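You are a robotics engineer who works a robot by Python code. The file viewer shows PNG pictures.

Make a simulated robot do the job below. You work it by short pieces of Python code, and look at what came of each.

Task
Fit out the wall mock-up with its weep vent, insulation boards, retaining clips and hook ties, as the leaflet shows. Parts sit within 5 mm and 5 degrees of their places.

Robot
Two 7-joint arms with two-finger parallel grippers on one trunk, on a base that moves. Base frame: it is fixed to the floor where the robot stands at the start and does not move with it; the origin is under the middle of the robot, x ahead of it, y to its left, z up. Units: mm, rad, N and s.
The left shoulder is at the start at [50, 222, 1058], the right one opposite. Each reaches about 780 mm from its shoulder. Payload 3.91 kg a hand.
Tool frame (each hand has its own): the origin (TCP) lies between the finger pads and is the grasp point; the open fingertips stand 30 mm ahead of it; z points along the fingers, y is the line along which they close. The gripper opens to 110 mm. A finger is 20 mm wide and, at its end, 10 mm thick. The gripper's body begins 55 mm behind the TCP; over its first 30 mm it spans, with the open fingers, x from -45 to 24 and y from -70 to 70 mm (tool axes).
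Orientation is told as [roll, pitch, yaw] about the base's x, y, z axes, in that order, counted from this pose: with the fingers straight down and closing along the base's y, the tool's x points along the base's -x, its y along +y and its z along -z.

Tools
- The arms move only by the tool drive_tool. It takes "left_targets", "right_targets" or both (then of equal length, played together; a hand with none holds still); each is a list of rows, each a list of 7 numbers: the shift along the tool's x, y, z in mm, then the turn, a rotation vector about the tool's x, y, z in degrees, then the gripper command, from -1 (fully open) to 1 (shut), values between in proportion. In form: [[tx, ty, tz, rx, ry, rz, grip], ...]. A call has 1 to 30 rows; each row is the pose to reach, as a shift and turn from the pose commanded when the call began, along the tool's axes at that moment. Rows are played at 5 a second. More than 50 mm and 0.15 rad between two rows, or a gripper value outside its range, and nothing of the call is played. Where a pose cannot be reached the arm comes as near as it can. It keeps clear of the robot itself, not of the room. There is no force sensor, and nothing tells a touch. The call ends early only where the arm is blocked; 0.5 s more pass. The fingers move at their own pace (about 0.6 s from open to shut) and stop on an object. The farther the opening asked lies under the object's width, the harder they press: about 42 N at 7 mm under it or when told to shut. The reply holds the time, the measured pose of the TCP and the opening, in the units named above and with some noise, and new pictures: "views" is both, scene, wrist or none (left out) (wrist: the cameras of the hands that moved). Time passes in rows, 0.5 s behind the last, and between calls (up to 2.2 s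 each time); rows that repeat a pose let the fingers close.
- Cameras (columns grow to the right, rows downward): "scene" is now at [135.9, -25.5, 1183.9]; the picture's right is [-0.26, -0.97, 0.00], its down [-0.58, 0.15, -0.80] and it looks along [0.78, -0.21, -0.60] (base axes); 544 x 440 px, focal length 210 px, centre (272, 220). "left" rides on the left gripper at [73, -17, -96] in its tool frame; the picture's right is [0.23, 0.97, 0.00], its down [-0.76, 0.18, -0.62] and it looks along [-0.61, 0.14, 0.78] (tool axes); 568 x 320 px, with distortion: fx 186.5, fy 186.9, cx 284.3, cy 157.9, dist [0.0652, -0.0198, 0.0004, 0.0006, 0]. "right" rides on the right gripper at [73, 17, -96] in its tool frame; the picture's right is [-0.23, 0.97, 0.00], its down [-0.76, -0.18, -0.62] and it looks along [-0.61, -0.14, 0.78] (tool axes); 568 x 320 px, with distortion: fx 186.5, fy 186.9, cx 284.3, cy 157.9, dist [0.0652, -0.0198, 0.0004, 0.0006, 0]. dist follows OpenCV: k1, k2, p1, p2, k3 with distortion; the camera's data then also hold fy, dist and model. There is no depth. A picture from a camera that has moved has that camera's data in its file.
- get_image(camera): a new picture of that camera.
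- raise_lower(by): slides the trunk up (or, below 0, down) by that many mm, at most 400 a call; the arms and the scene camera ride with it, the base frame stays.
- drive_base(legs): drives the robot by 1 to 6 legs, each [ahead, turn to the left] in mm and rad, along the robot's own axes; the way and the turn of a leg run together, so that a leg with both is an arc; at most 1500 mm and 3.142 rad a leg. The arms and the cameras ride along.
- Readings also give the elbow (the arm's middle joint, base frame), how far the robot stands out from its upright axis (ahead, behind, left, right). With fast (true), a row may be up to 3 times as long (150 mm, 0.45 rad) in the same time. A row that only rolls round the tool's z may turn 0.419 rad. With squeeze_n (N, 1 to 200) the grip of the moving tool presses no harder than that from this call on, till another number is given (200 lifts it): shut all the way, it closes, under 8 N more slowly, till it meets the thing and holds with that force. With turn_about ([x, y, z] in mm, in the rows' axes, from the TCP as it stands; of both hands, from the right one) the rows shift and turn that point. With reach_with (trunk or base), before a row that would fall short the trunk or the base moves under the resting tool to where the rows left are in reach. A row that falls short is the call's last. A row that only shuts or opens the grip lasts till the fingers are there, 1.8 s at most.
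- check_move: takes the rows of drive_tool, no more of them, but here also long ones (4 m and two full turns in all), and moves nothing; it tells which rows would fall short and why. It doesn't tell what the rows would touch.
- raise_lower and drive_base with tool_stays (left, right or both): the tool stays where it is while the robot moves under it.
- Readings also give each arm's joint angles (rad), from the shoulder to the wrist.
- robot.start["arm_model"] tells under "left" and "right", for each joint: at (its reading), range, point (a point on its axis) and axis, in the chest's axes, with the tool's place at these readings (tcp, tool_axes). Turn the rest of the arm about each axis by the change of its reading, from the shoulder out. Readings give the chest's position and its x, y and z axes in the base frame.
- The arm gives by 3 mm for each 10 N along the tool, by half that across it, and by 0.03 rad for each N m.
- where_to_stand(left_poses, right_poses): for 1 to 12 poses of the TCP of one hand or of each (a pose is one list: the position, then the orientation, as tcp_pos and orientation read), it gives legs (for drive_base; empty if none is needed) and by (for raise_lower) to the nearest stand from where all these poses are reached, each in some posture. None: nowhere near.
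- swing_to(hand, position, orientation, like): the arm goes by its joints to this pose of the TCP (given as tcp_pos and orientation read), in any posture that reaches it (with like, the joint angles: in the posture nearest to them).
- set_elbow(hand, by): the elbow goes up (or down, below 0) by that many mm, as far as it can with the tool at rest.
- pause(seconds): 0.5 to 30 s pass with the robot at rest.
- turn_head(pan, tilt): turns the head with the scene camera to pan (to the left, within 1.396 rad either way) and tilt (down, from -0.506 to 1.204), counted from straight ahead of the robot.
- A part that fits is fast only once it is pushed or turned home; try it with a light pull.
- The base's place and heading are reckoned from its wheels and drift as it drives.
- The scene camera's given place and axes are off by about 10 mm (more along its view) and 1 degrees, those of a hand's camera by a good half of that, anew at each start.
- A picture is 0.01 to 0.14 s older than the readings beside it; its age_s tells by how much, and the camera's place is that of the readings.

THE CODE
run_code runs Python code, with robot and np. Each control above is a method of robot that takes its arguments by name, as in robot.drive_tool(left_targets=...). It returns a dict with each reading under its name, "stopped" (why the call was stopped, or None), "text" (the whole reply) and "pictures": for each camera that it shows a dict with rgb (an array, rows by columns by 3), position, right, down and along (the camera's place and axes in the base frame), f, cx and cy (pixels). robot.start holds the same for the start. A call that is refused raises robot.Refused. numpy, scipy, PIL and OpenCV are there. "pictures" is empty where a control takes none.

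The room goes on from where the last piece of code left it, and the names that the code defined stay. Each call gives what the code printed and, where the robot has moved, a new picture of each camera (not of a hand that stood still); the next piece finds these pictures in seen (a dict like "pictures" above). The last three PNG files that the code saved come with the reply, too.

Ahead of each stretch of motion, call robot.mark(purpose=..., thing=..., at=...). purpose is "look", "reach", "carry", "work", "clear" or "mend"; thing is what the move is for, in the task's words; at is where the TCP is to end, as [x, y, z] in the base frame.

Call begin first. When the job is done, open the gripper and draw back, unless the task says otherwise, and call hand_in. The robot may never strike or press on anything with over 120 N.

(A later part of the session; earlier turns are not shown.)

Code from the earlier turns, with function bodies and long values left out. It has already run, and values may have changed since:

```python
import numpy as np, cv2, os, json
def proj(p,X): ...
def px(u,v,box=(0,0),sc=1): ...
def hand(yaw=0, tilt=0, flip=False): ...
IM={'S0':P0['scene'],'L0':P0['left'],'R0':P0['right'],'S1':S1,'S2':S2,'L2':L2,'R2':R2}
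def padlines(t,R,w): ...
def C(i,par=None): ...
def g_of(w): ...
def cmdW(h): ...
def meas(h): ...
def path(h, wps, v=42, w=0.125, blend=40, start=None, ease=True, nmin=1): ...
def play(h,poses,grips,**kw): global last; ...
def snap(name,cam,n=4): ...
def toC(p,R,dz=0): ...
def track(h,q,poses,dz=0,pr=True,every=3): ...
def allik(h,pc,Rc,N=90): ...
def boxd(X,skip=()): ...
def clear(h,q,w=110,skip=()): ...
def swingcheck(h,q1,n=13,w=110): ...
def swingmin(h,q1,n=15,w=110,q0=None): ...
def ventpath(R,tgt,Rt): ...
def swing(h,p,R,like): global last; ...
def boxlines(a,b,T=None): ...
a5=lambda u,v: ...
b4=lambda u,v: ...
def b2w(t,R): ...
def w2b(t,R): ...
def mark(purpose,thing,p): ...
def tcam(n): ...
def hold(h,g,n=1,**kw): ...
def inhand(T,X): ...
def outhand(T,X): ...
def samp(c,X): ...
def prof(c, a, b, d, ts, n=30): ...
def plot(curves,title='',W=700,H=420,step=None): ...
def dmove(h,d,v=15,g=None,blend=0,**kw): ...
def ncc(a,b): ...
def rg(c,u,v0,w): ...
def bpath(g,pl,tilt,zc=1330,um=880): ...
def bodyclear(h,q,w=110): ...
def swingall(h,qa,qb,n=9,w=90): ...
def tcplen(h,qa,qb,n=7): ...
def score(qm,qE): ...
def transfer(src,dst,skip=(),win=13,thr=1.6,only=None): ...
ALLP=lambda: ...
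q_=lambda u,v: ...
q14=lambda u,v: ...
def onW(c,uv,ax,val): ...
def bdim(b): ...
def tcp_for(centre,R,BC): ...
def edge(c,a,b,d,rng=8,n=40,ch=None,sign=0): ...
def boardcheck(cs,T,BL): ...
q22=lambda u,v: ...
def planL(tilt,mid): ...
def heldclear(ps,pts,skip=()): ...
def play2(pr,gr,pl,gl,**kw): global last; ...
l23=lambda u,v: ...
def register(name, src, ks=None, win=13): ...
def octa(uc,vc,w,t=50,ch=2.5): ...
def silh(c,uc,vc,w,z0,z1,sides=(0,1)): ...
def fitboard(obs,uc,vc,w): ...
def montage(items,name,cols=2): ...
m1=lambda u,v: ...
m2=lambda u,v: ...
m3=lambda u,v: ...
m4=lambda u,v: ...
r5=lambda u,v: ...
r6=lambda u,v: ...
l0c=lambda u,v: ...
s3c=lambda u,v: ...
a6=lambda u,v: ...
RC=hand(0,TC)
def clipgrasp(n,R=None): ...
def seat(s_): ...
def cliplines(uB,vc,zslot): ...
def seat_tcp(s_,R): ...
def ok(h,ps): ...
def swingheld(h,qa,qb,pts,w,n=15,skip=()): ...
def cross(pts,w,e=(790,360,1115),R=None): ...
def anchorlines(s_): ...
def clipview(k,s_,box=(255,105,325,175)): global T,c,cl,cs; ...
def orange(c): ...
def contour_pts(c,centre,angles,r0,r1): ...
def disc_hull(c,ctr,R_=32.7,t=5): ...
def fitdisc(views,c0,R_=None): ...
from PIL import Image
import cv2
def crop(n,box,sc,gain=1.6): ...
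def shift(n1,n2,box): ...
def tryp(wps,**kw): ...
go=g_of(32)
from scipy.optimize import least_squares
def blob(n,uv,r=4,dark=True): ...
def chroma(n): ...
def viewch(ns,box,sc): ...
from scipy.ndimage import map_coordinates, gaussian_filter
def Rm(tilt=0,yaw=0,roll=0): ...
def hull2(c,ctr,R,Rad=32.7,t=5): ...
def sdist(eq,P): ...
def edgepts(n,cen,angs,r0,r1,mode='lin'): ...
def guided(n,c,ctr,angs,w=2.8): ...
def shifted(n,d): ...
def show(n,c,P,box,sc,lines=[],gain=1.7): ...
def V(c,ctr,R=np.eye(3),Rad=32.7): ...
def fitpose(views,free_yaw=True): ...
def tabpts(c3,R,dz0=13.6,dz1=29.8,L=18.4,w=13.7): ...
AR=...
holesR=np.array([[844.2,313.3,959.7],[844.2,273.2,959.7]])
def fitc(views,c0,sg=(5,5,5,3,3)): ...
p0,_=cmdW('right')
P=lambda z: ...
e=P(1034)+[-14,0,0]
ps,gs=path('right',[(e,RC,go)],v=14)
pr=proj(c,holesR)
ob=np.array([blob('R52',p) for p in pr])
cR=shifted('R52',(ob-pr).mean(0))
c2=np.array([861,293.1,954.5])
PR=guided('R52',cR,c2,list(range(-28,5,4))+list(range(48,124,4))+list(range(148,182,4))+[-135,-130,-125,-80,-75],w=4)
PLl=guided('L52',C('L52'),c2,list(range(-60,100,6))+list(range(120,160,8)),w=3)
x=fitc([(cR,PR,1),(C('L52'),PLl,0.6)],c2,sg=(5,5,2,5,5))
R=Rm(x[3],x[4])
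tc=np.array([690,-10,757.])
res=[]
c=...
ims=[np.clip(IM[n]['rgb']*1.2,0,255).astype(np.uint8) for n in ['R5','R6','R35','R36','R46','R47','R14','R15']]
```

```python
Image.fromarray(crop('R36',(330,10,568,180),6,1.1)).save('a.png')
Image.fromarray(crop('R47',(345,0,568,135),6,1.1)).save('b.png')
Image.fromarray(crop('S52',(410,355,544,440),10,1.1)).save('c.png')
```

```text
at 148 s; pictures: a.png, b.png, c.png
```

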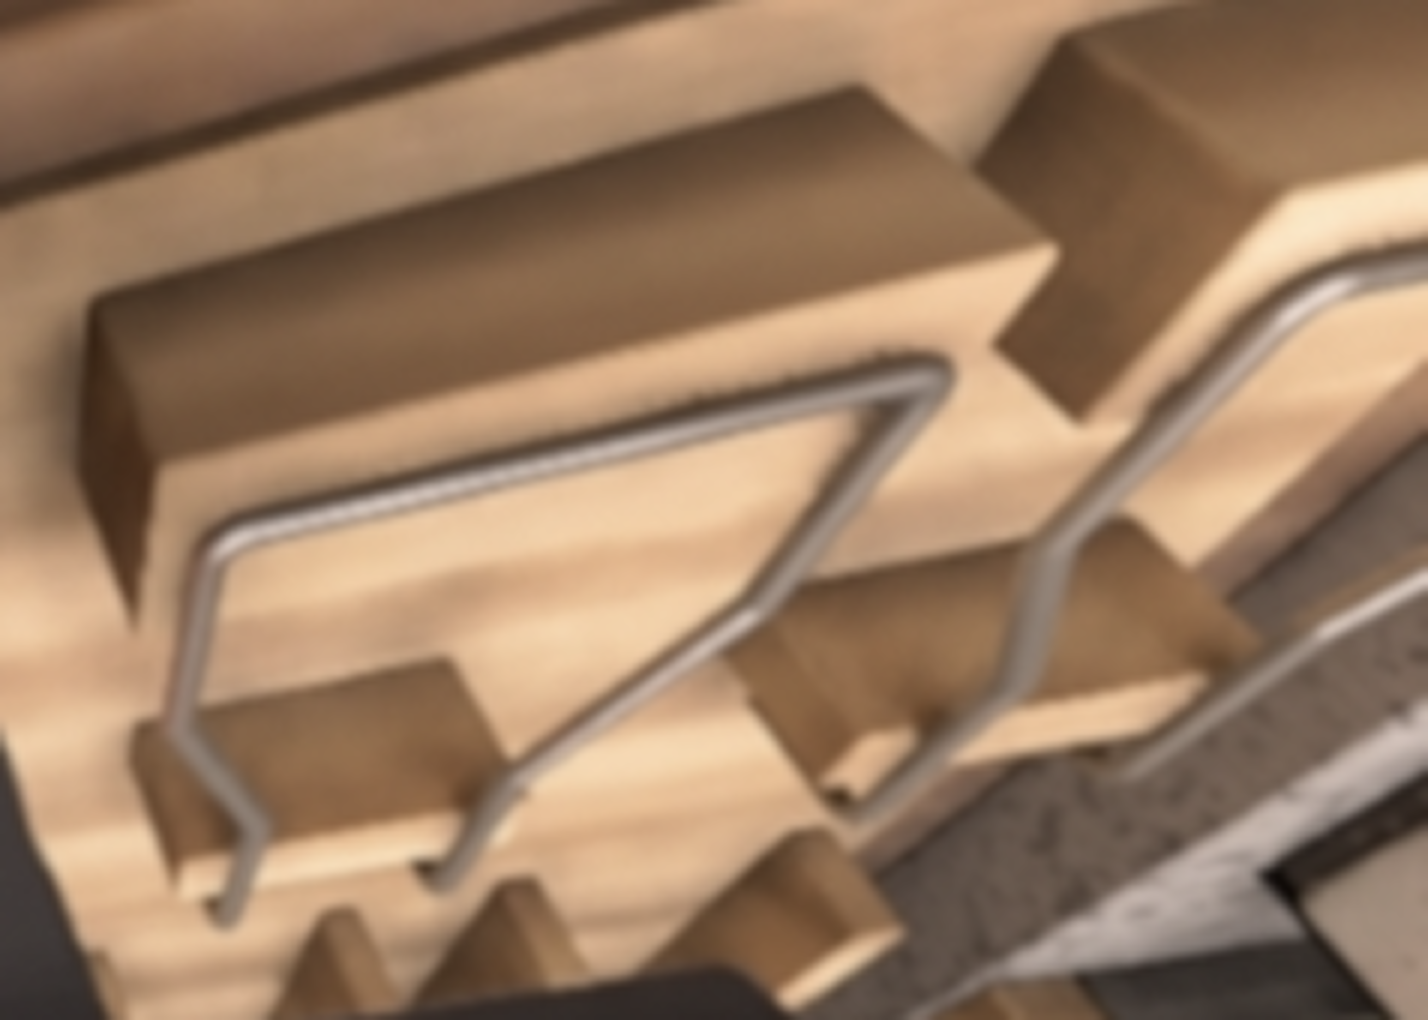

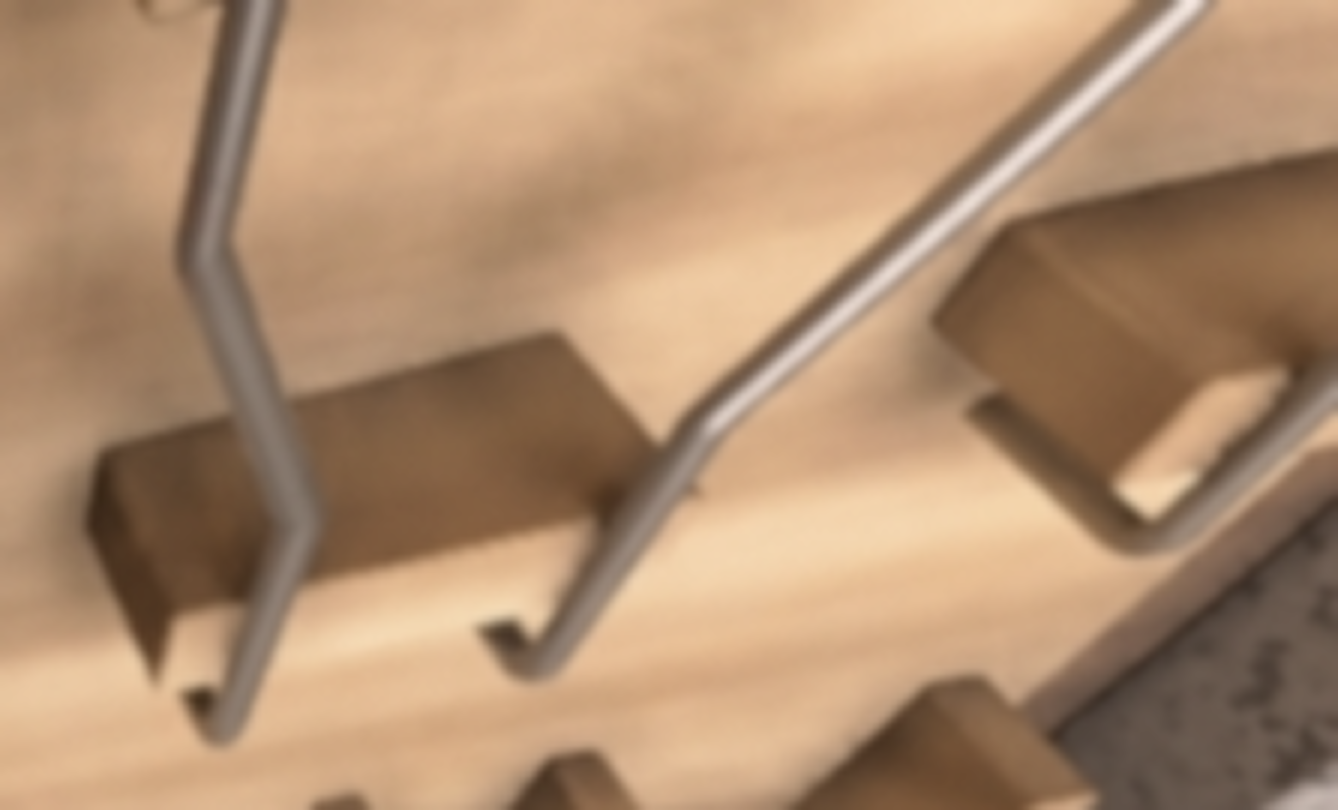

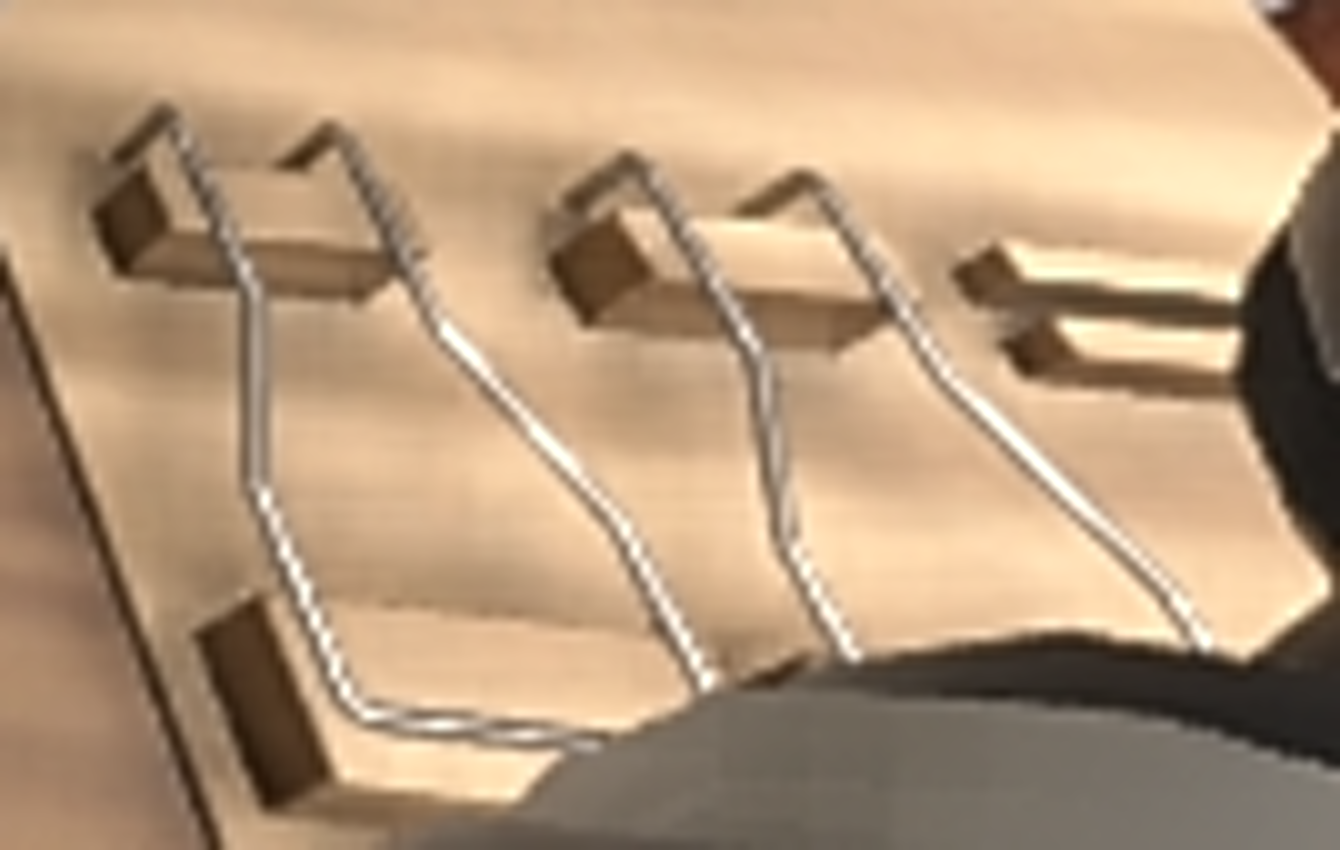

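```python
def tiepts(s):
    L1,L2,L3,w1,w2,h=s
    # order: tip-,top-,tend-,tstart-,front-,front+,tstart+,tend+,top+,tip+   (origin: middle of hook tops, wire centre)
    return np.array([[0,-w1,-h],[0,-w1,0],[-L1,-w1,0],[-L2,-w2,0],[-L3,-w2,0],[-L3,w2,0],[-L2,w2,0],[-L1,w1,0],[0,w1,0],[0,w1,-h]],float)
def tieW(s,p): return tiepts(s)@Rm(p[4] if len(p)>4 else 0,p[3],p[5] if len(p)>5 else 0).T+p[:3]
TO=[]
def addT(n,o,sc,t,d):
    for k,(u,v) in d.items(): TO.append((n,t,k,np.array(px(u,v,o,sc))))
addT('R36',(330,10),6,0,{4:(214,538),5:(955,365),3:(180,730),6:(755,608),2:(262,832),7:(510,783),1:(228,922),8:(440,887)})
addT('R36',(330,10),6,1,{4:(1325,278),3:(1048,550),2:(1015,690),1:(858,822),8:(1125,772),7:(1318,635)})
addT('R47',(345,0),6,0,{3:(203,255),2:(300,525),1:(222,738),7:(700,430),8:(535,676)})
addT('R47',(345,0),6,1,{1:(1143,548),0:(985,403)})
addT('S52',(410,355),10,1,{8:(168,110),9:(118,160),1:(333,128),7:(252,290),2:(440,328),6:(256,485),3:(618,520),5:(355,712)})
addT('S52',(410,355),10,0,{8:(632,158),9:(568,205),1:(810,176),7:(758,358),2:(943,378),6:(786,540),3:(1170,592)})
from scipy.spatial.transform import Rotation as Ro
def camadj(n,d):
    c=dict(C(n)); c['position']=c['position']+d[:3]; R=Ro.from_rotvec(np.radians(d[3:6])).as_matrix()
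    for k in ('right','down','along'): c[k]=R@c[k]
    return c
ns=['R36','R47','S52']
def f(x):
    s=x[:6]; ps_=[x[6:10],x[10:14]]; r=[]
    cs={n:camadj(n,x[14+6*i:20+6*i]) for i,n in enumerate(ns)}
    for n,t,k,uv in TO: r+=list((proj(cs[n],tieW(s,ps_[t])[k][None])[0]-uv)/0.5)
    for i,n in enumerate(ns): r+=list(x[14+6*i:17+6*i]/1.0)+list(x[17+6*i:20+6*i]/0.2)
    r+=[(x[8]-x[12])/0.2]
    return np.array(r)
x0=np.r_[45,90,135,20,38,22, 762,-66,757,0, 762,45,757,0, np.zeros(18)]
s=least_squares(f,x0,loss='soft_l1'); X=s.x; print(X[:6].round(1),X[6:10].round(1),X[10:14].round(1)); print(X[14:].reshape(3,6).round(2)); print(np.sqrt(np.mean(s.fun**2)))
TS=X[:6].copy(); TA=X[6:10].copy(); TB=X[10:14].copy()
def showT(n,box,sc,c=None,ties=None,extra=[],gain=1.1):
    c=c or C(n); ties=ties if ties is not None else [tieW(TS,TA),tieW(TS,TB)]
    Ls=[]
    for t in list(ties)+list(extra):
        d=np.vstack([np.linspace(a,b,8) for a,b in zip(t[:-1],t[1:])]); 
        if ((d-c['position'])@c['along']).min()>10: Ls.append(proj(c,d))
    return show(n,c,[],box,sc,Ls,gain)
Image.fromarray(np.vstack([showT('R35',(330,10,568,170),5),showT('R46',(330,0,568,120),5)])).save('a.png')
Image.fromarray(np.vstack([showT('R6',(380,0,568,130),6),showT('R5',(380,0,568,110),6)])).save('b.png')
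```

```text
[ 38.4  74.1 112.8  20.1  38.   30.4] [734.8 -64.5 765.5   0.2] [734.5  45.8 765.5   0.1]
[[-0.19  0.29 -0.5  -0.08 -0.25 -0.17]
 [ 0.07 -0.45  0.75  0.04 -0.09  0.14]
 [ 0.12  0.13 -0.16  0.03 -0.11  0.1 ]]
0.882982954699497
at 148 s; pictures: a.png, b.png
```

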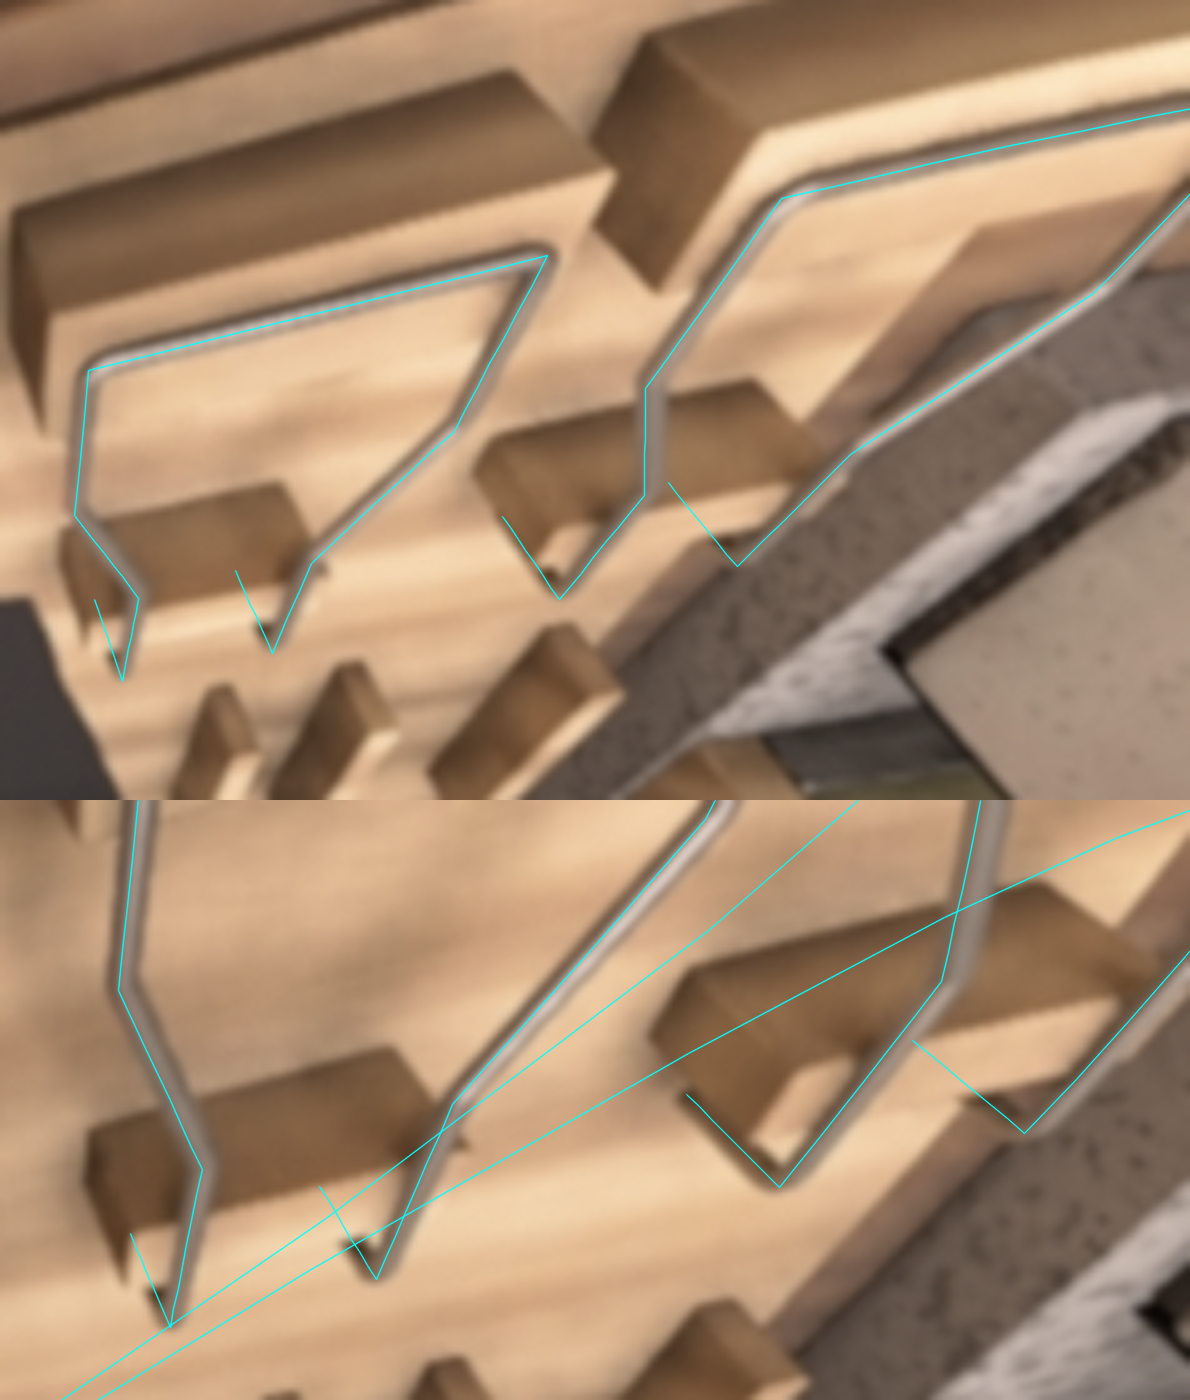

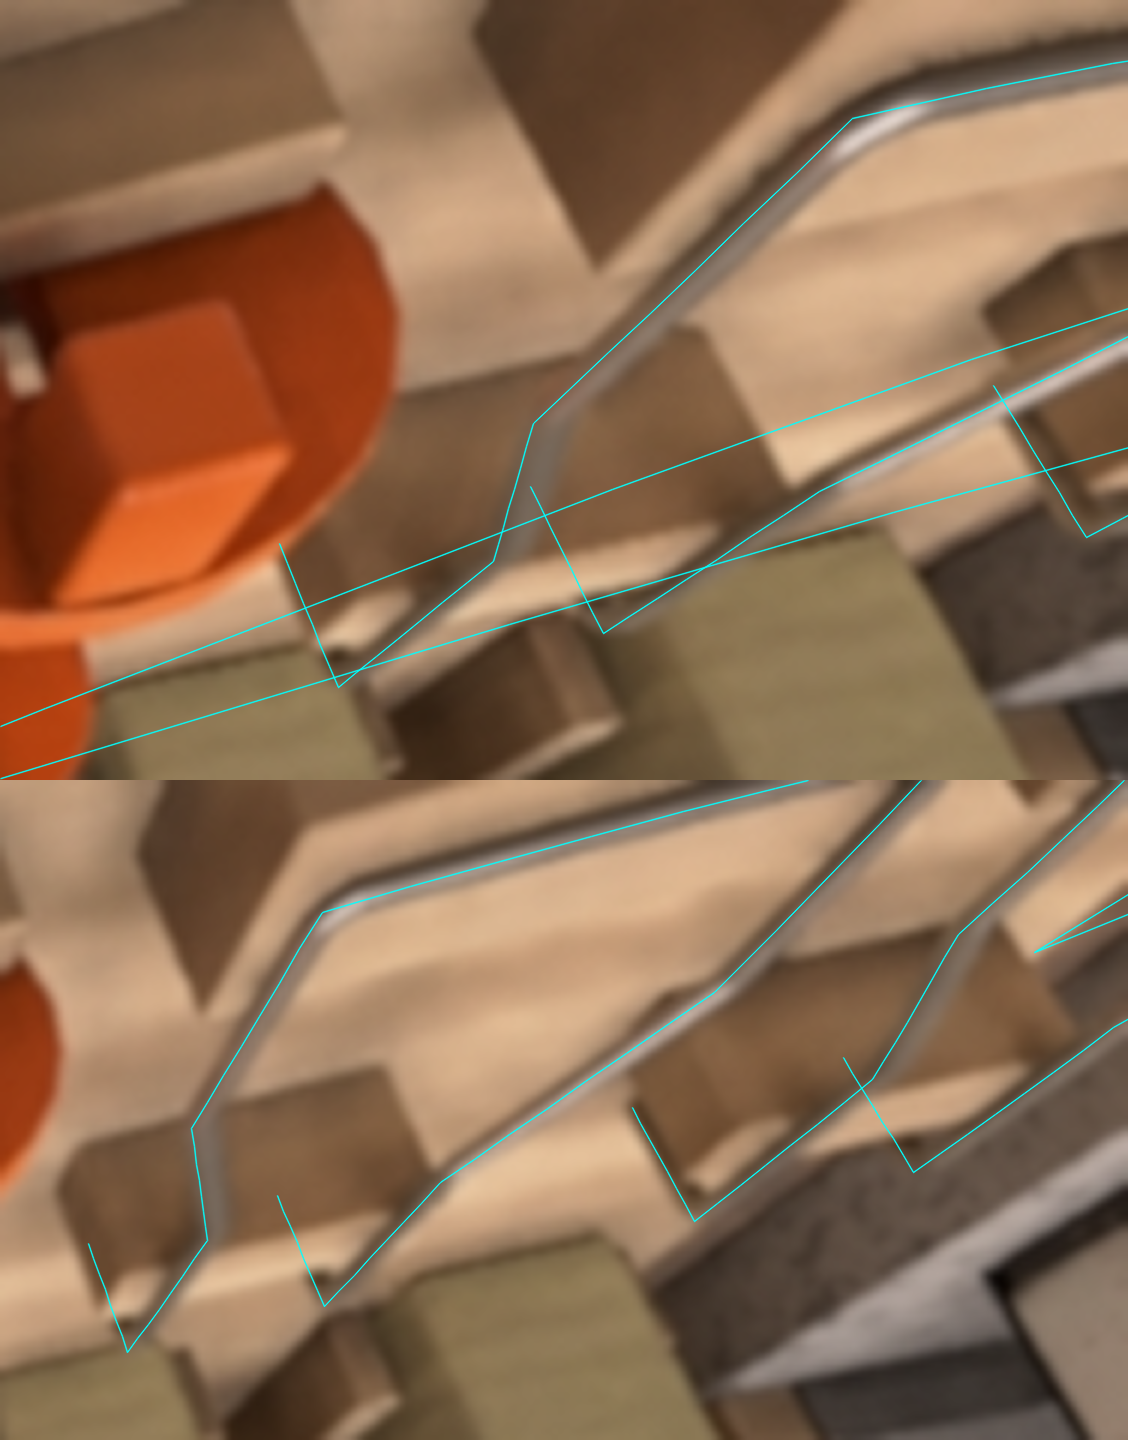

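```python
c36=camadj('R36',X[14:20]); c47=camadj('R47',X[20:26]); cS=camadj('S52',X[26:32])
zt=763.1
for nm,c,o,sc,pts in [('frontA',c36,(330,10),6,[(160,467),(1058,246),(135,630),(995,345)]),('frontB',c36,(330,10),6,[(1285,197),(1085,425)]),('rearA',c47,(345,0),6,[(172,615),(157,690),(700,492)]),('rearB',c47,(345,0),6,[(1215,378),(1113,487)]),
   ('S frontB',cS,(410,355),10,[(262,595),(332,780)]),('S rearB',cS,(410,355),10,[(143,165),(173,232)]),('S rearA',cS,(410,355),10,[(620,208),(655,278),(895,300)])]:
    print(nm,[onW(c,px(u,v,o,sc),2,zt).round(1).tolist() for u,v in pts])
def topview(n,u0,u1,v0,v1,z,res=3,c=None):
    c=c or C(n); us=np.arange(u1,u0,-1/res); vs=np.arange(v1,v0,-1/res); U,Vv=np.meshgrid(us,vs,indexing='ij')
    uv=proj(c,np.c_[U.ravel(),Vv.ravel(),np.full(U.size,z)]).astype(np.float32)
    im=cv2.remap(IM[n]['rgb'].astype(np.float32),uv[:,0].reshape(U.shape),uv[:,1].reshape(U.shape),cv2.INTER_CUBIC)
    im=np.ascontiguousarray(np.clip(im,0,255).astype(np.uint8))
    return im,(lambda p:(int(round((v1-p[1])*res)),int(round((u1-p[0])*res))))
out=[]
for n,vc in [('S52',596.5),('L52',596.5),('S46',293.2),('R3',293.2)]:
    im,f_=topview(n,705,870,vc-90,vc+90,959.9,4)
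    t=tieW(TS,np.array([844.2,vc,962.3,0]))
    for a,b in zip(t[:-1],t[1:]): cv2.line(im,f_(a),f_(b),(0,200,255),2)
    for sg in (-1,1): cv2.rectangle(im,f_((752,vc+sg*40.4)),f_((773,vc+sg*50.4)),(255,0,0),1)
    out.append(im)
Image.fromarray(np.vstack([np.hstack(out[:2]),np.hstack(out[2:])])).save('a.png')
```

```text
frontA [[611.3, -110.0, 763.1], [611.4, -22.5, 763.1], [638.8, -110.3, 763.1], [623.4, -20.7, 763.1]]
frontB [[611.8, -1.8, 763.1], [640.0, -1.0, 763.1]]
rearA [[709.3, -95.4, 763.1], [723.5, -94.7, 763.1], [708.9, -36.8, 763.1]]
rearB [[708.7, 14.8, 763.1], [724.0, 15.8, 763.1]]
S frontB [[641.5, 90.3, 763.1], [612.8, 91.3, 763.1]]
S rearB [[722.7, 76.8, 763.1], [708.8, 76.4, 763.1]]
S rearA [[724.3, -34.3, 763.1], [710.1, -33.1, 763.1], [710.8, -86.5, 763.1]]
at 148 s; pictures: a.png
```

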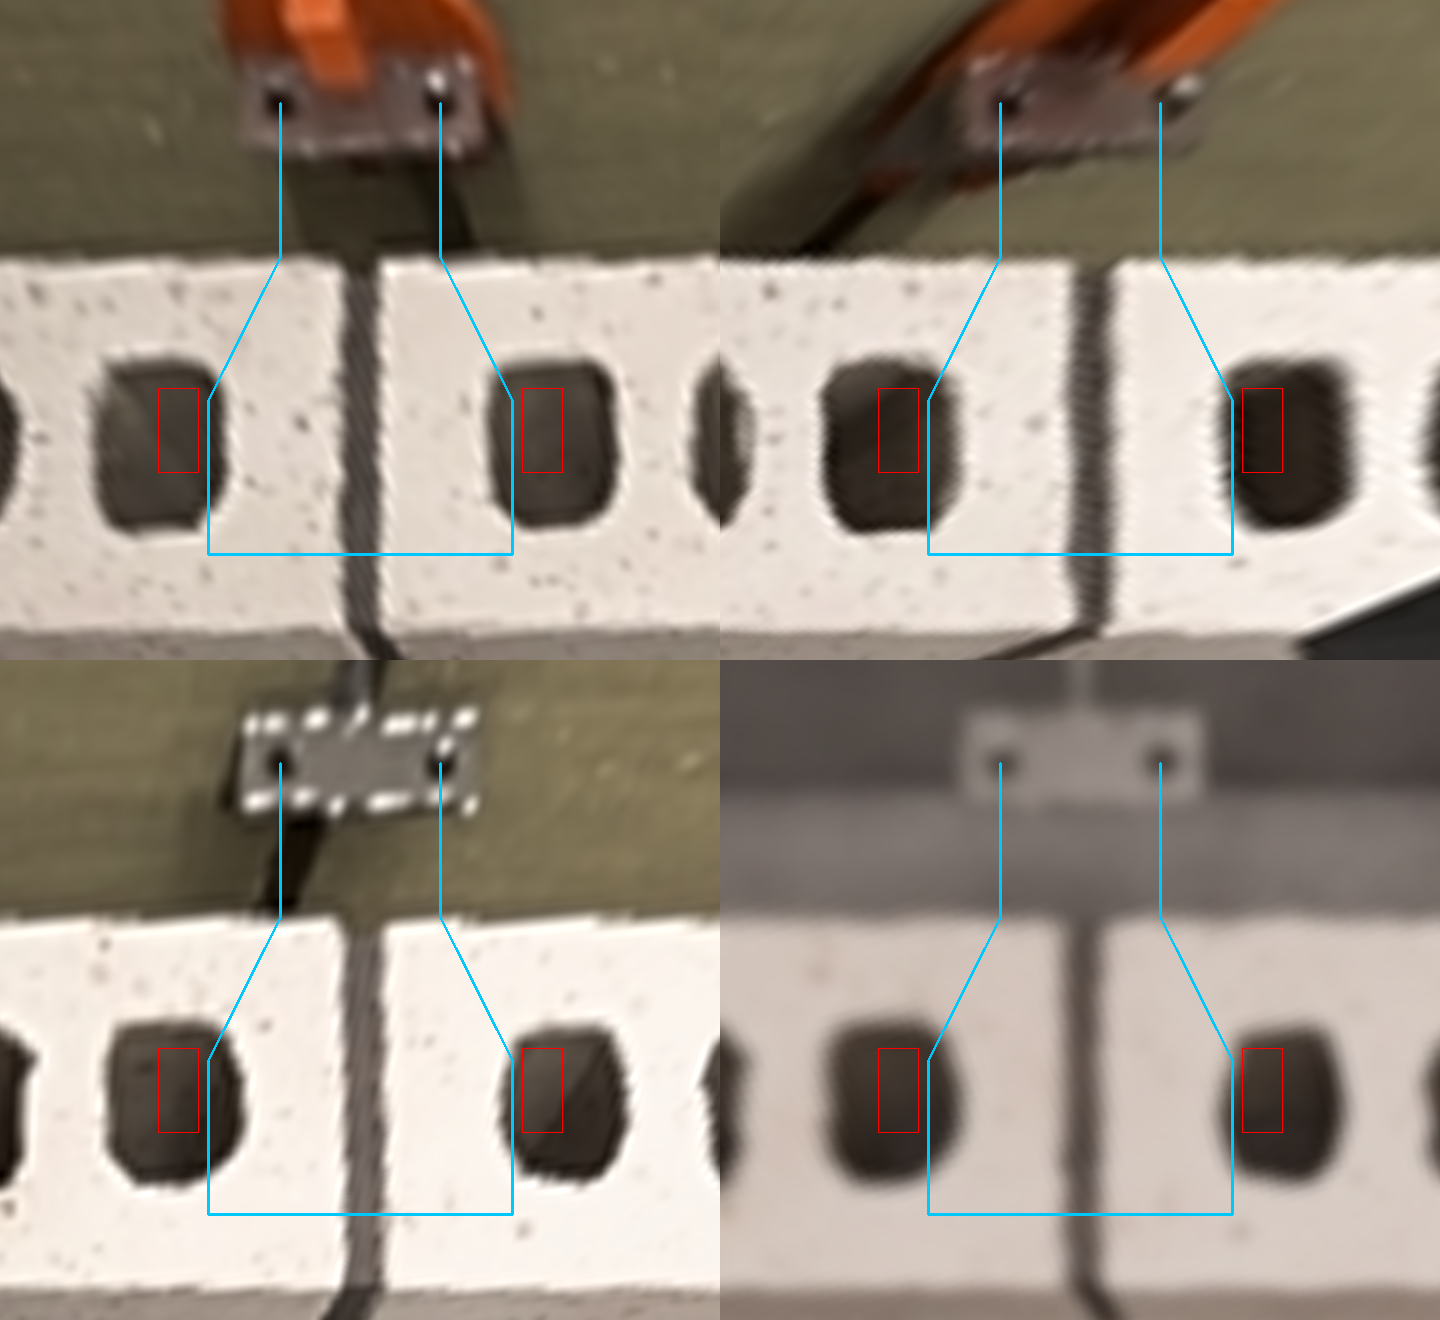

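```python
def tie_tcp(hook,tilt,dep=2.5,ug=-83.0):
    # TCP such that the wall-side tip corner of the pad lies dep below the wire centre, pad centred at ug (on the wire) from the hooks
    R=hand(0,tilt); t=np.radians(tilt)
    zt_=30-dep/np.cos(t)-10*np.tan(t)    # tool z where the wire crosses the finger's middle
    return np.array(hook[:3],float)+[ug,0,0]-R@np.array([0,0,zt_]),R
HR=np.array([844.2,293.25,962.3]); HL=np.array([844.2,596.45,962.3])
for tl in [0,5,10,15]:
    gA,R=tie_tcp(TA,tl); gB,_=tie_tcp(TB,tl); sR,_=tie_tcp(HR,tl); sL,_=tie_tcp(HL,tl)
    print('tilt',tl,gA.round(1),sR.round(1))
    for nm,p in [('gA',gA),('gB',gB),('sR',sR),('sR+45',sR+[0,0,45]),('sL',sL),('sL+45',sL+[0,0,45]),('mid',(sL+sR)/2+[0,0,60])]:
        pc,Rc=toC(p,R) if True else None
        so=allik('right',pc,Rc,N=40)
        print('  ',nm,len(so),[ (np.round(q if np.ndim(q)==1 and len(q)==7 else q[-1],2).tolist()) for q in so[:1]] if len(so) else '')
```

```text
tilt 0 [651.8 -64.5 793. ] [761.2 293.2 989.8]
   gA 70 [[-0.87, 0.34, 0.98, 1.68, 0.87, -1.39, -0.31]]
   gB 54 [[-0.8, 0.17, 0.82, 2.01, 0.65, -1.49, -0.08]]
   sR 22 [[1.65, 1.45, -1.88, 2.33, 1.42, -1.4, 1.43]]
   sR+45 22 [[2.1, 1.46, -2.17, 2.35, 1.57, -1.48, 1.42]]
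   sL 24 [[2.11, 0.0, -2.55, 1.56, 2.39, -0.79, 1.46]]
   sL+45 24 [[2.22, 0.02, -2.53, 1.58, 2.48, -0.86, 1.41]]
   mid 22 [[2.35, 0.58, -2.51, 2.08, 2.01, -0.94, 1.59]]
tilt 5 [649.5 -64.5 792. ] [758.9 293.2 988.8]
   gA 72 [[-0.92, 0.3, 0.98, 1.71, 0.92, -1.27, -0.33]]
   gB 50 [[-0.85, 0.13, 0.81, 2.03, 0.67, -1.37, -0.09]]
   sR 22 [[1.59, 1.47, -1.83, 2.4, 1.3, -1.4, 1.5]]
   sR+45 22 [[2.11, 1.47, -2.17, 2.42, 1.47, -1.48, 1.48]]
   sL 24 [[2.12, -0.01, -2.52, 1.62, 2.23, -0.77, 1.63]]
   sL+45 22 [[2.23, 0.01, -2.5, 1.63, 2.33, -0.84, 1.56]]
   mid 22 [[2.35, 0.58, -2.49, 2.14, 1.87, -0.95, 1.73]]
tilt 10 [647.4 -64.5 790.8] [756.7 293.2 987.6]
   gA 53 [[-0.96, 0.26, 0.97, 1.72, 0.97, -1.15, -0.36]]
   gB 43 [[-0.91, 0.1, 0.8, 2.05, 0.68, -1.23, -0.1]]
   sR 22 [[1.48, 1.48, -1.75, 2.46, 1.18, -1.41, 1.57]]
   sR+45 22 [[2.07, 1.49, -2.15, 2.49, 1.36, -1.49, 1.55]]
   sL 24 [[2.12, -0.02, -2.5, 1.66, 2.06, -0.77, 1.8]]
   sL+45 22 [[2.24, -0.0, -2.47, 1.68, 2.17, -0.83, 1.71]]
   mid 20 [[2.34, 0.57, -2.46, 2.2, 1.73, -0.97, 1.88]]
tilt 15 [645.4 -64.5 789.4] [754.8 293.2 986.2]
   gA 45 [[-1.0, 0.23, 0.95, 1.73, 1.02, -1.03, -0.4]]
   gB 41 [[-0.96, 0.07, 0.78, 2.06, 0.7, -1.08, -0.11]]
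   sR 0 
   sR+45 0 
   sL 24 [[2.12, -0.04, -2.47, 1.7, 1.9, -0.8, 1.96]]
   sL+45 24 [[2.31, -0.11, -2.54, 1.73, 2.18, -0.74, 1.78]]
   mid 22 [[2.42, 0.45, -2.55, 2.25, 1.67, -0.86, 2.01]]
at 148 s; pictures: none, as the robot has not moved
```

```python
print([ (j['range']) for j in robot.start['arm_model']['right']['joints']] if 'joints' in robot.start['arm_model']['right'] else robot.start['arm_model']['right'].keys())
TA[1]+=0.6; TB[1]+=0.6
for tl in [5,7,9]:
    gA,RT=tie_tcp(TA,tl); gB,_=tie_tcp(TB,tl); sR,_=tie_tcp(HR,tl); sL,_=tie_tcp(HL,tl)
    for nm,g,s_ in [('A>R',gA,sR),('B>R',gB,sR),('A>L',gA,sL),('B>L',gB,sL)]:
        if nm[0]=='A': w=[((800,200,1050),hand(0,16)),((740,40,1000),RT),(g+[0,0,60],RT),(g,RT),(g+[0,0,60],RT),((710,40,1030),RT),((770,180,1050),RT)]
        else: w=[((790,180,1050),hand(0,16)),((700,60,1000),RT),(g+[0,0,60],RT),(g,RT),(g+[0,0,60],RT),((680,40,1000),RT),((770,180,1050),RT)]
        if nm[-1]=='L': w+=[((765,300,1050),RT),((760,450,1050),RT)]
        w+=[(s_+[0,0,36],RT),(s_,RT)]
        print(tl,nm,ok('right',[(np.array(p,float),R) for p,R in w]))
tl=7; gA,RT=tie_tcp(TA,tl); sR,_=tie_tcp(HR,tl)
c=dict(C('R52')); T=tcam('R52')
inh=inhand((gA,RT),tieW(TS,TA)); Wp=outhand(T,inh)
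Image.fromarray(showT('R52',(130,60,450,260),3,ties=[Wp])).save('a.png')
```

```text
dict_keys(['at', 'range', 'point', 'axis', 'slides', 'tcp', 'tool_axes'])
5 A>R (True, '')
5 B>R (True, '')
5 A>L (True, '')
5 B>L (True, '')
7 A>R (True, '')
7 B>R (True, '')
7 A>L (False, 'short: row 10, 11 (row 10: joint 1, 2 at its end (1 is at the shoulder); short by 95.0 mm and 0.0 rad; another posture of the arm reaches th')
7 B>L (False, 'short: row 10, 11 (row 10: joint 1, 2 at its end (1 is at the shoulder); short by 95.0 mm and 0.0 rad; another posture of the arm reaches th')
9 A>R (True, '')
9 B>R (True, '')
9 A>L (False, 'short: row 10, 11 (row 10: joint 1, 2 at its end (1 is at the shoulder); short by 97.0 mm and 0.0 rad; another posture of the arm reaches th')
9 B>L (False, 'short: row 10, 11 (row 10: joint 1, 2 at its end (1 is at the shoulder); short by 97.0 mm and 0.0 rad; another posture of the arm reaches th')
at 148 s; pictures: scene, a.png
```

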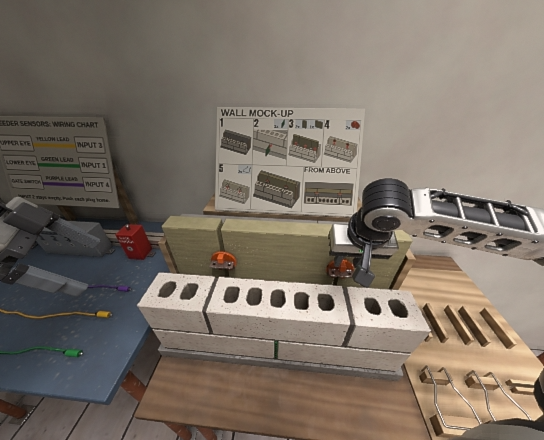

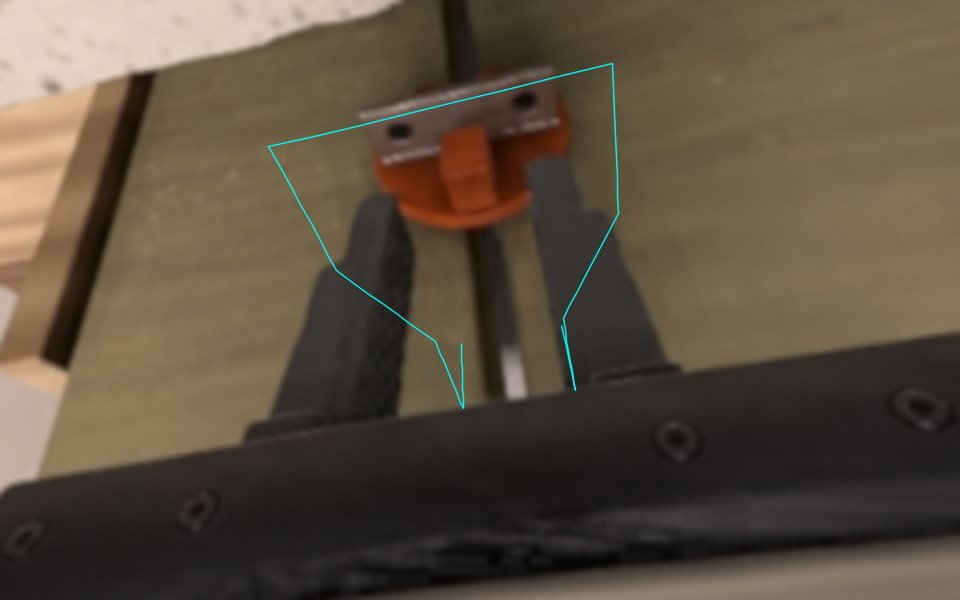

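```python
tl=5
gA,RT=tie_tcp(TA,tl,5,-81.5); gB,_=tie_tcp(TB,tl,5,-81.5); sR,_=tie_tcp(HR,tl,5,-81.5); sL,_=tie_tcp(HL,tl,5,-81.5)
print(gA,gB,sR,sL)
gw=g_of(98)
preB=gB+[0,-0.8,42]
wps=[((795,200,1048),hand(0,16),g_of(50)),((715,70,1015),hand(0,8),g_of(80)),((655,46,905),RT,gw),(preB,RT,gw)]
ps,gs=path('right',wps)
o=ok('right',ps+[(gB,RT)]); print(len(ps),o)
qn=np.array([0.461, 1.391, -0.494, 2.368, 1.077, -1.606, 1.396])
qs=track('right',qn,ps,pr=False)
print([clear('right',q if np.ndim(q)==1 else q[0],98) for q in qs])
```

```text
[651.22 -63.86 789.52] [650.94  46.41 789.54] [760.6  293.25 986.31] [760.6  596.45 986.31]
13 (True, '')
[((26, 'bR'), (91, 'bR')), ((38, 'bR'), (101, 'bR')), ((52, 'bR'), (109, 'bR')), ((50, 'brick'), (116, 'bR')), ((42, 'brick'), (123, 'bR')), ((34, 'brick'), (136, 'bR')), ((21, 'brick'), (146, 'brick')), ((20, 'brick'), (129, 'brick')), ((36, 'brick'), (109, 'brick')), ((29, 'brick'), (93, 'brick')), ((26, 'brick'), (79, 'brick')), ((27, 'brick'), (71, 'brick')), ((28, 'brick'), (69, 'brick'))]
at 148 s; pictures: scene
```

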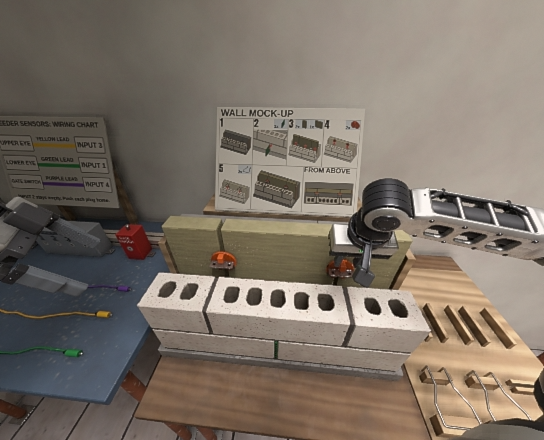

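```python
wps=[((795,200,1052),hand(0,16),g_of(50)),((710,55,1020),hand(0,8),g_of(80)),((652,42,905),RT,gw),(preB,RT,gw)]
ps,gs=path('right',wps)
o=ok('right',ps+[(gB,RT)]); print(len(ps),o)
if o[0]:
    mark('reach','hook tie',gB)
    play('right',ps,gs)
    snap('R53','right'); snap('S53','scene'); snap('L53','left'); register('S53','S16')
    print(tcam('R53')[0])
    Image.fromarray(showT('R53',(130,20,450,210),4,extra=padlines(gB,RT,98))).save('a.png')
    Image.fromarray(showT('S53',(400,320,544,440),7)).save('b.png')
```

```text
13 (True, '')
t=150.7 right tcp [651.36  45.48 829.7 ] err [ 0.41 -0.13 -1.84] rot err mrad [ 2.99 -1.73  0.6 ] w 98.1 q [1.059, 2.032, -2.288, 2.142, 0.714, -0.452, 1.127] elbow [ 550.44  -54.06 1280.6 ] chest z 1230.8
S53 registered on 14 of 32 mean shift px [0.14 0.1 ] corr [ 0.56  0.8   0.02 -0.29  0.68 -0.81]
[652.73  44.6  829.43]
at 151 s; pictures: scene, right, a.png, b.png
```

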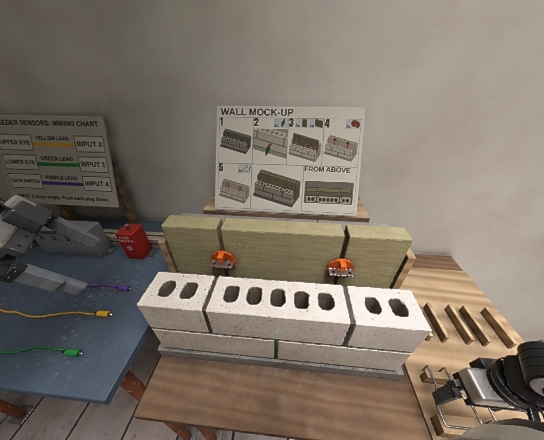

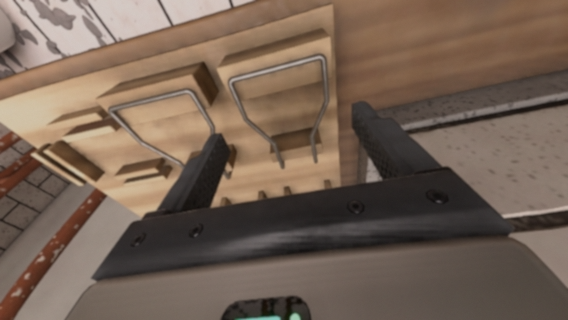

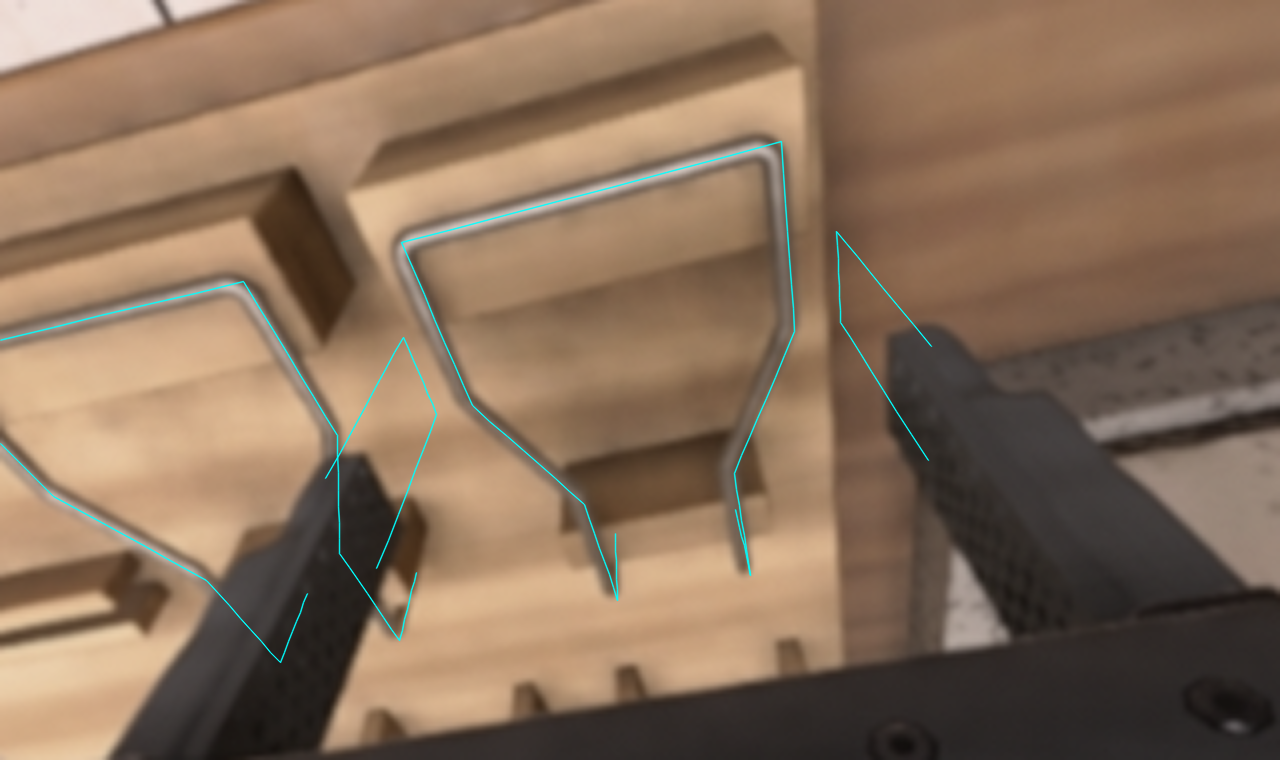

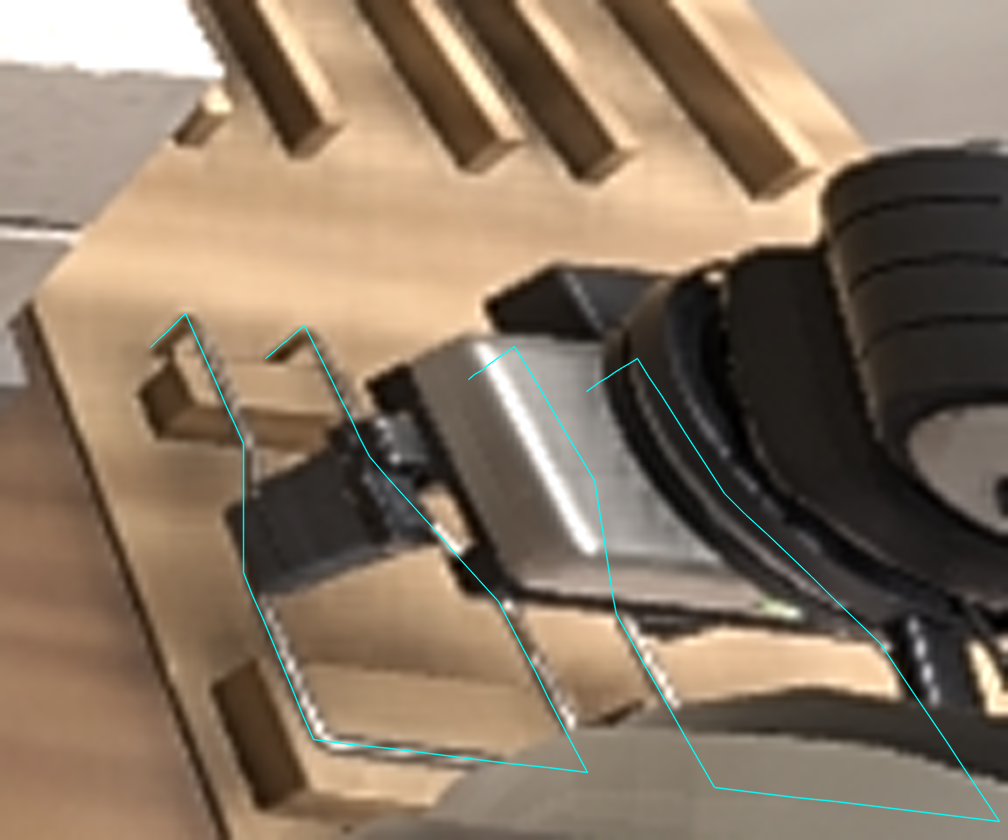

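```python
def chan(n,kind):
    im=IM[n]['rgb'].astype(float)
    if kind=='sat': return (im[...,0]-im[...,2])/(im[...,0]+im[...,2]+10)*100
    if kind=='lum': return im.mean(2)
    if kind=='loglum': return np.log(im.mean(2)+8)*40
def wirepts(n,c,Wp,segs,kind='sat',rng=3.5,step=4.0,dia=4.8,sign=-1,minc=2.0,mask=None):
    ch=chan(n,kind); H,Wd=ch.shape; out=[]
    for sg in segs:
        k,t0,t1=sg if isinstance(sg,tuple) else (sg,0.15,0.85)
        a,b=Wp[k],Wp[k+1]; L=np.linalg.norm(b-a)
        for t in np.linspace(t0,t1,max(2,int(L*(t1-t0)/step)+1)):
            Xp=a+(b-a)*t; v=Xp-c['position']
            if v@c['along']/np.linalg.norm(v)<0.5: continue
            d3=(b-a)/L; n3=np.cross(d3,v); n3/=np.linalg.norm(n3)
            p,p2,p3=proj(c,np.array([Xp,Xp+d3,Xp+n3*dia/2])); d=p2-p; d/=np.linalg.norm(d); nn=np.array([-d[1],d[0]]); hw=max(abs((p3-p)@nn),0.9)
            if not(8<p[0]<Wd-8 and 8<p[1]<H-8): continue
            if mask is not None and not mask(p): continue
            ss=np.arange(-rng-hw-3,rng+hw+3.01,0.1); prof_=np.mean([map_coordinates(ch,[(p+ss[:,None]*nn+j*d)[:,1],(p+ss[:,None]*nn+j*d)[:,0]],order=3,prefilter=False) for j in (-1,0,1)],0)
            g=np.gradient(prof_)*10; cs=np.arange(-rng,rng+0.01,0.1)
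            e1=sign*np.interp(cs-hw,ss,g); e2=-sign*np.interp(cs+hw,ss,g)
            sc_=np.sqrt(np.clip(e1,0,None)*np.clip(e2,0,None)); i=np.argmax(sc_)
            if 0<i<len(cs)-1 and sc_[i]>minc: out.append((k,t,p+cs[i]*nn,nn))
    return out
def wres(c,Wp,obs):
    if not obs: return np.zeros(0)
    Xs=np.array([Wp[k]+(Wp[k+1]-Wp[k])*t for k,t,_,_ in obs]); P=proj(c,Xs)
    return np.array([(P[i]-o[2])@o[3] for i,o in enumerate(obs)])
TB0=TB+[0,-1,0,0]
WO={}
WO[('R53',1)]=wirepts('R53',C('R53'),tieW(TS,TB0),range(1,8))
WO[('R53',0)]=wirepts('R53',C('R53'),tieW(TS,TA+[0,-1,0,0]),[2,3,4,5])
for n in ['R35','R36']:
    WO[(n,0)]=wirepts(n,C(n),tieW(TS,TA),range(1,8)); WO[(n,1)]=wirepts(n,C(n),tieW(TS,TB),range(1,5))
for n in ['R46','R47']:
    WO[(n,0)]=wirepts(n,C(n),tieW(TS,TA),range(1,8)); WO[(n,1)]=wirepts(n,C(n),tieW(TS,TB),range(1,3))
ns=['R53','R35','R36','R46','R47','S52']
def f(x):
    s=x[:6]; ps_=[x[6:10],x[10:14]]; r=[]
    cs={n:camadj(n,x[14+6*i:20+6*i]) for i,n in enumerate(ns)}
    for n,t,k,uv in TO: r+=list((proj(cs[n],tieW(s,ps_[t])[k][None])[0]-uv)/(0.5 if n=='S52' else 1.0))
    for (n,t),ob_ in WO.items(): r+=list(wres(cs[n],tieW(s,ps_[t]),ob_)/0.6)
    for i,n in enumerate(ns): r+=list(x[14+6*i:17+6*i]/1.0)+list(x[17+6*i:20+6*i]/0.2)
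    r+=[(x[8]-x[12])/0.1]
    return np.array(r)
s=least_squares(f,np.r_[TS,TA,TB,np.zeros(36)],loss='soft_l1'); X2=s.x
print(X2[:6].round(2),X2[6:10].round(2),X2[10:14].round(2)); print(X2[14:].reshape(-1,6).round(2)); print(np.sqrt(np.mean(s.fun**2)),{k:len(v) for k,v in WO.items()})
c53=camadj('R53',X2[14:20])
im=show('R53',c53,[o[2] for o in WO[('R53',1)]+WO[('R53',0)]],(100,40,350,180),5,[proj(c53,np.vstack([np.linspace(a,b,8) for a,b in zip(t[:-1],t[1:])])) for t in (tieW(X2[:6],X2[6:10]),tieW(X2[:6],X2[10:14]))],1.1)
Image.fromarray(im).save('a.png')
```

```text
[ 38.86  73.53 111.05  20.07  37.92  31.84] [733.37 -66.04 767.28  -0.92] [733.71  45.02 767.27  -0.04]
[[-0.22  0.49  0.4  -0.08 -0.25  0.07]
 [ 0.72 -0.3  -0.04 -0.01 -0.13  0.  ]
 [-0.22 -0.17  0.15  0.17 -0.12 -0.18]
 [-0.35 -0.59 -0.54  0.01 -0.12  0.13]
 [-0.12  0.52  0.13 -0.14 -0.23  0.13]
 [ 0.3   0.06 -0.13 -0.02 -0.19 -0.12]]
1.0270291003280774 {('R53', 1): 47, ('R53', 0): 34, ('R35', 0): 45, ('R35', 1): 30, ('R36', 0): 39, ('R36', 1): 19, ('R46', 0): 23, ('R46', 1): 7, ('R47', 0): 16, ('R47', 1): 3}
at 151 s; pictures: a.png
```

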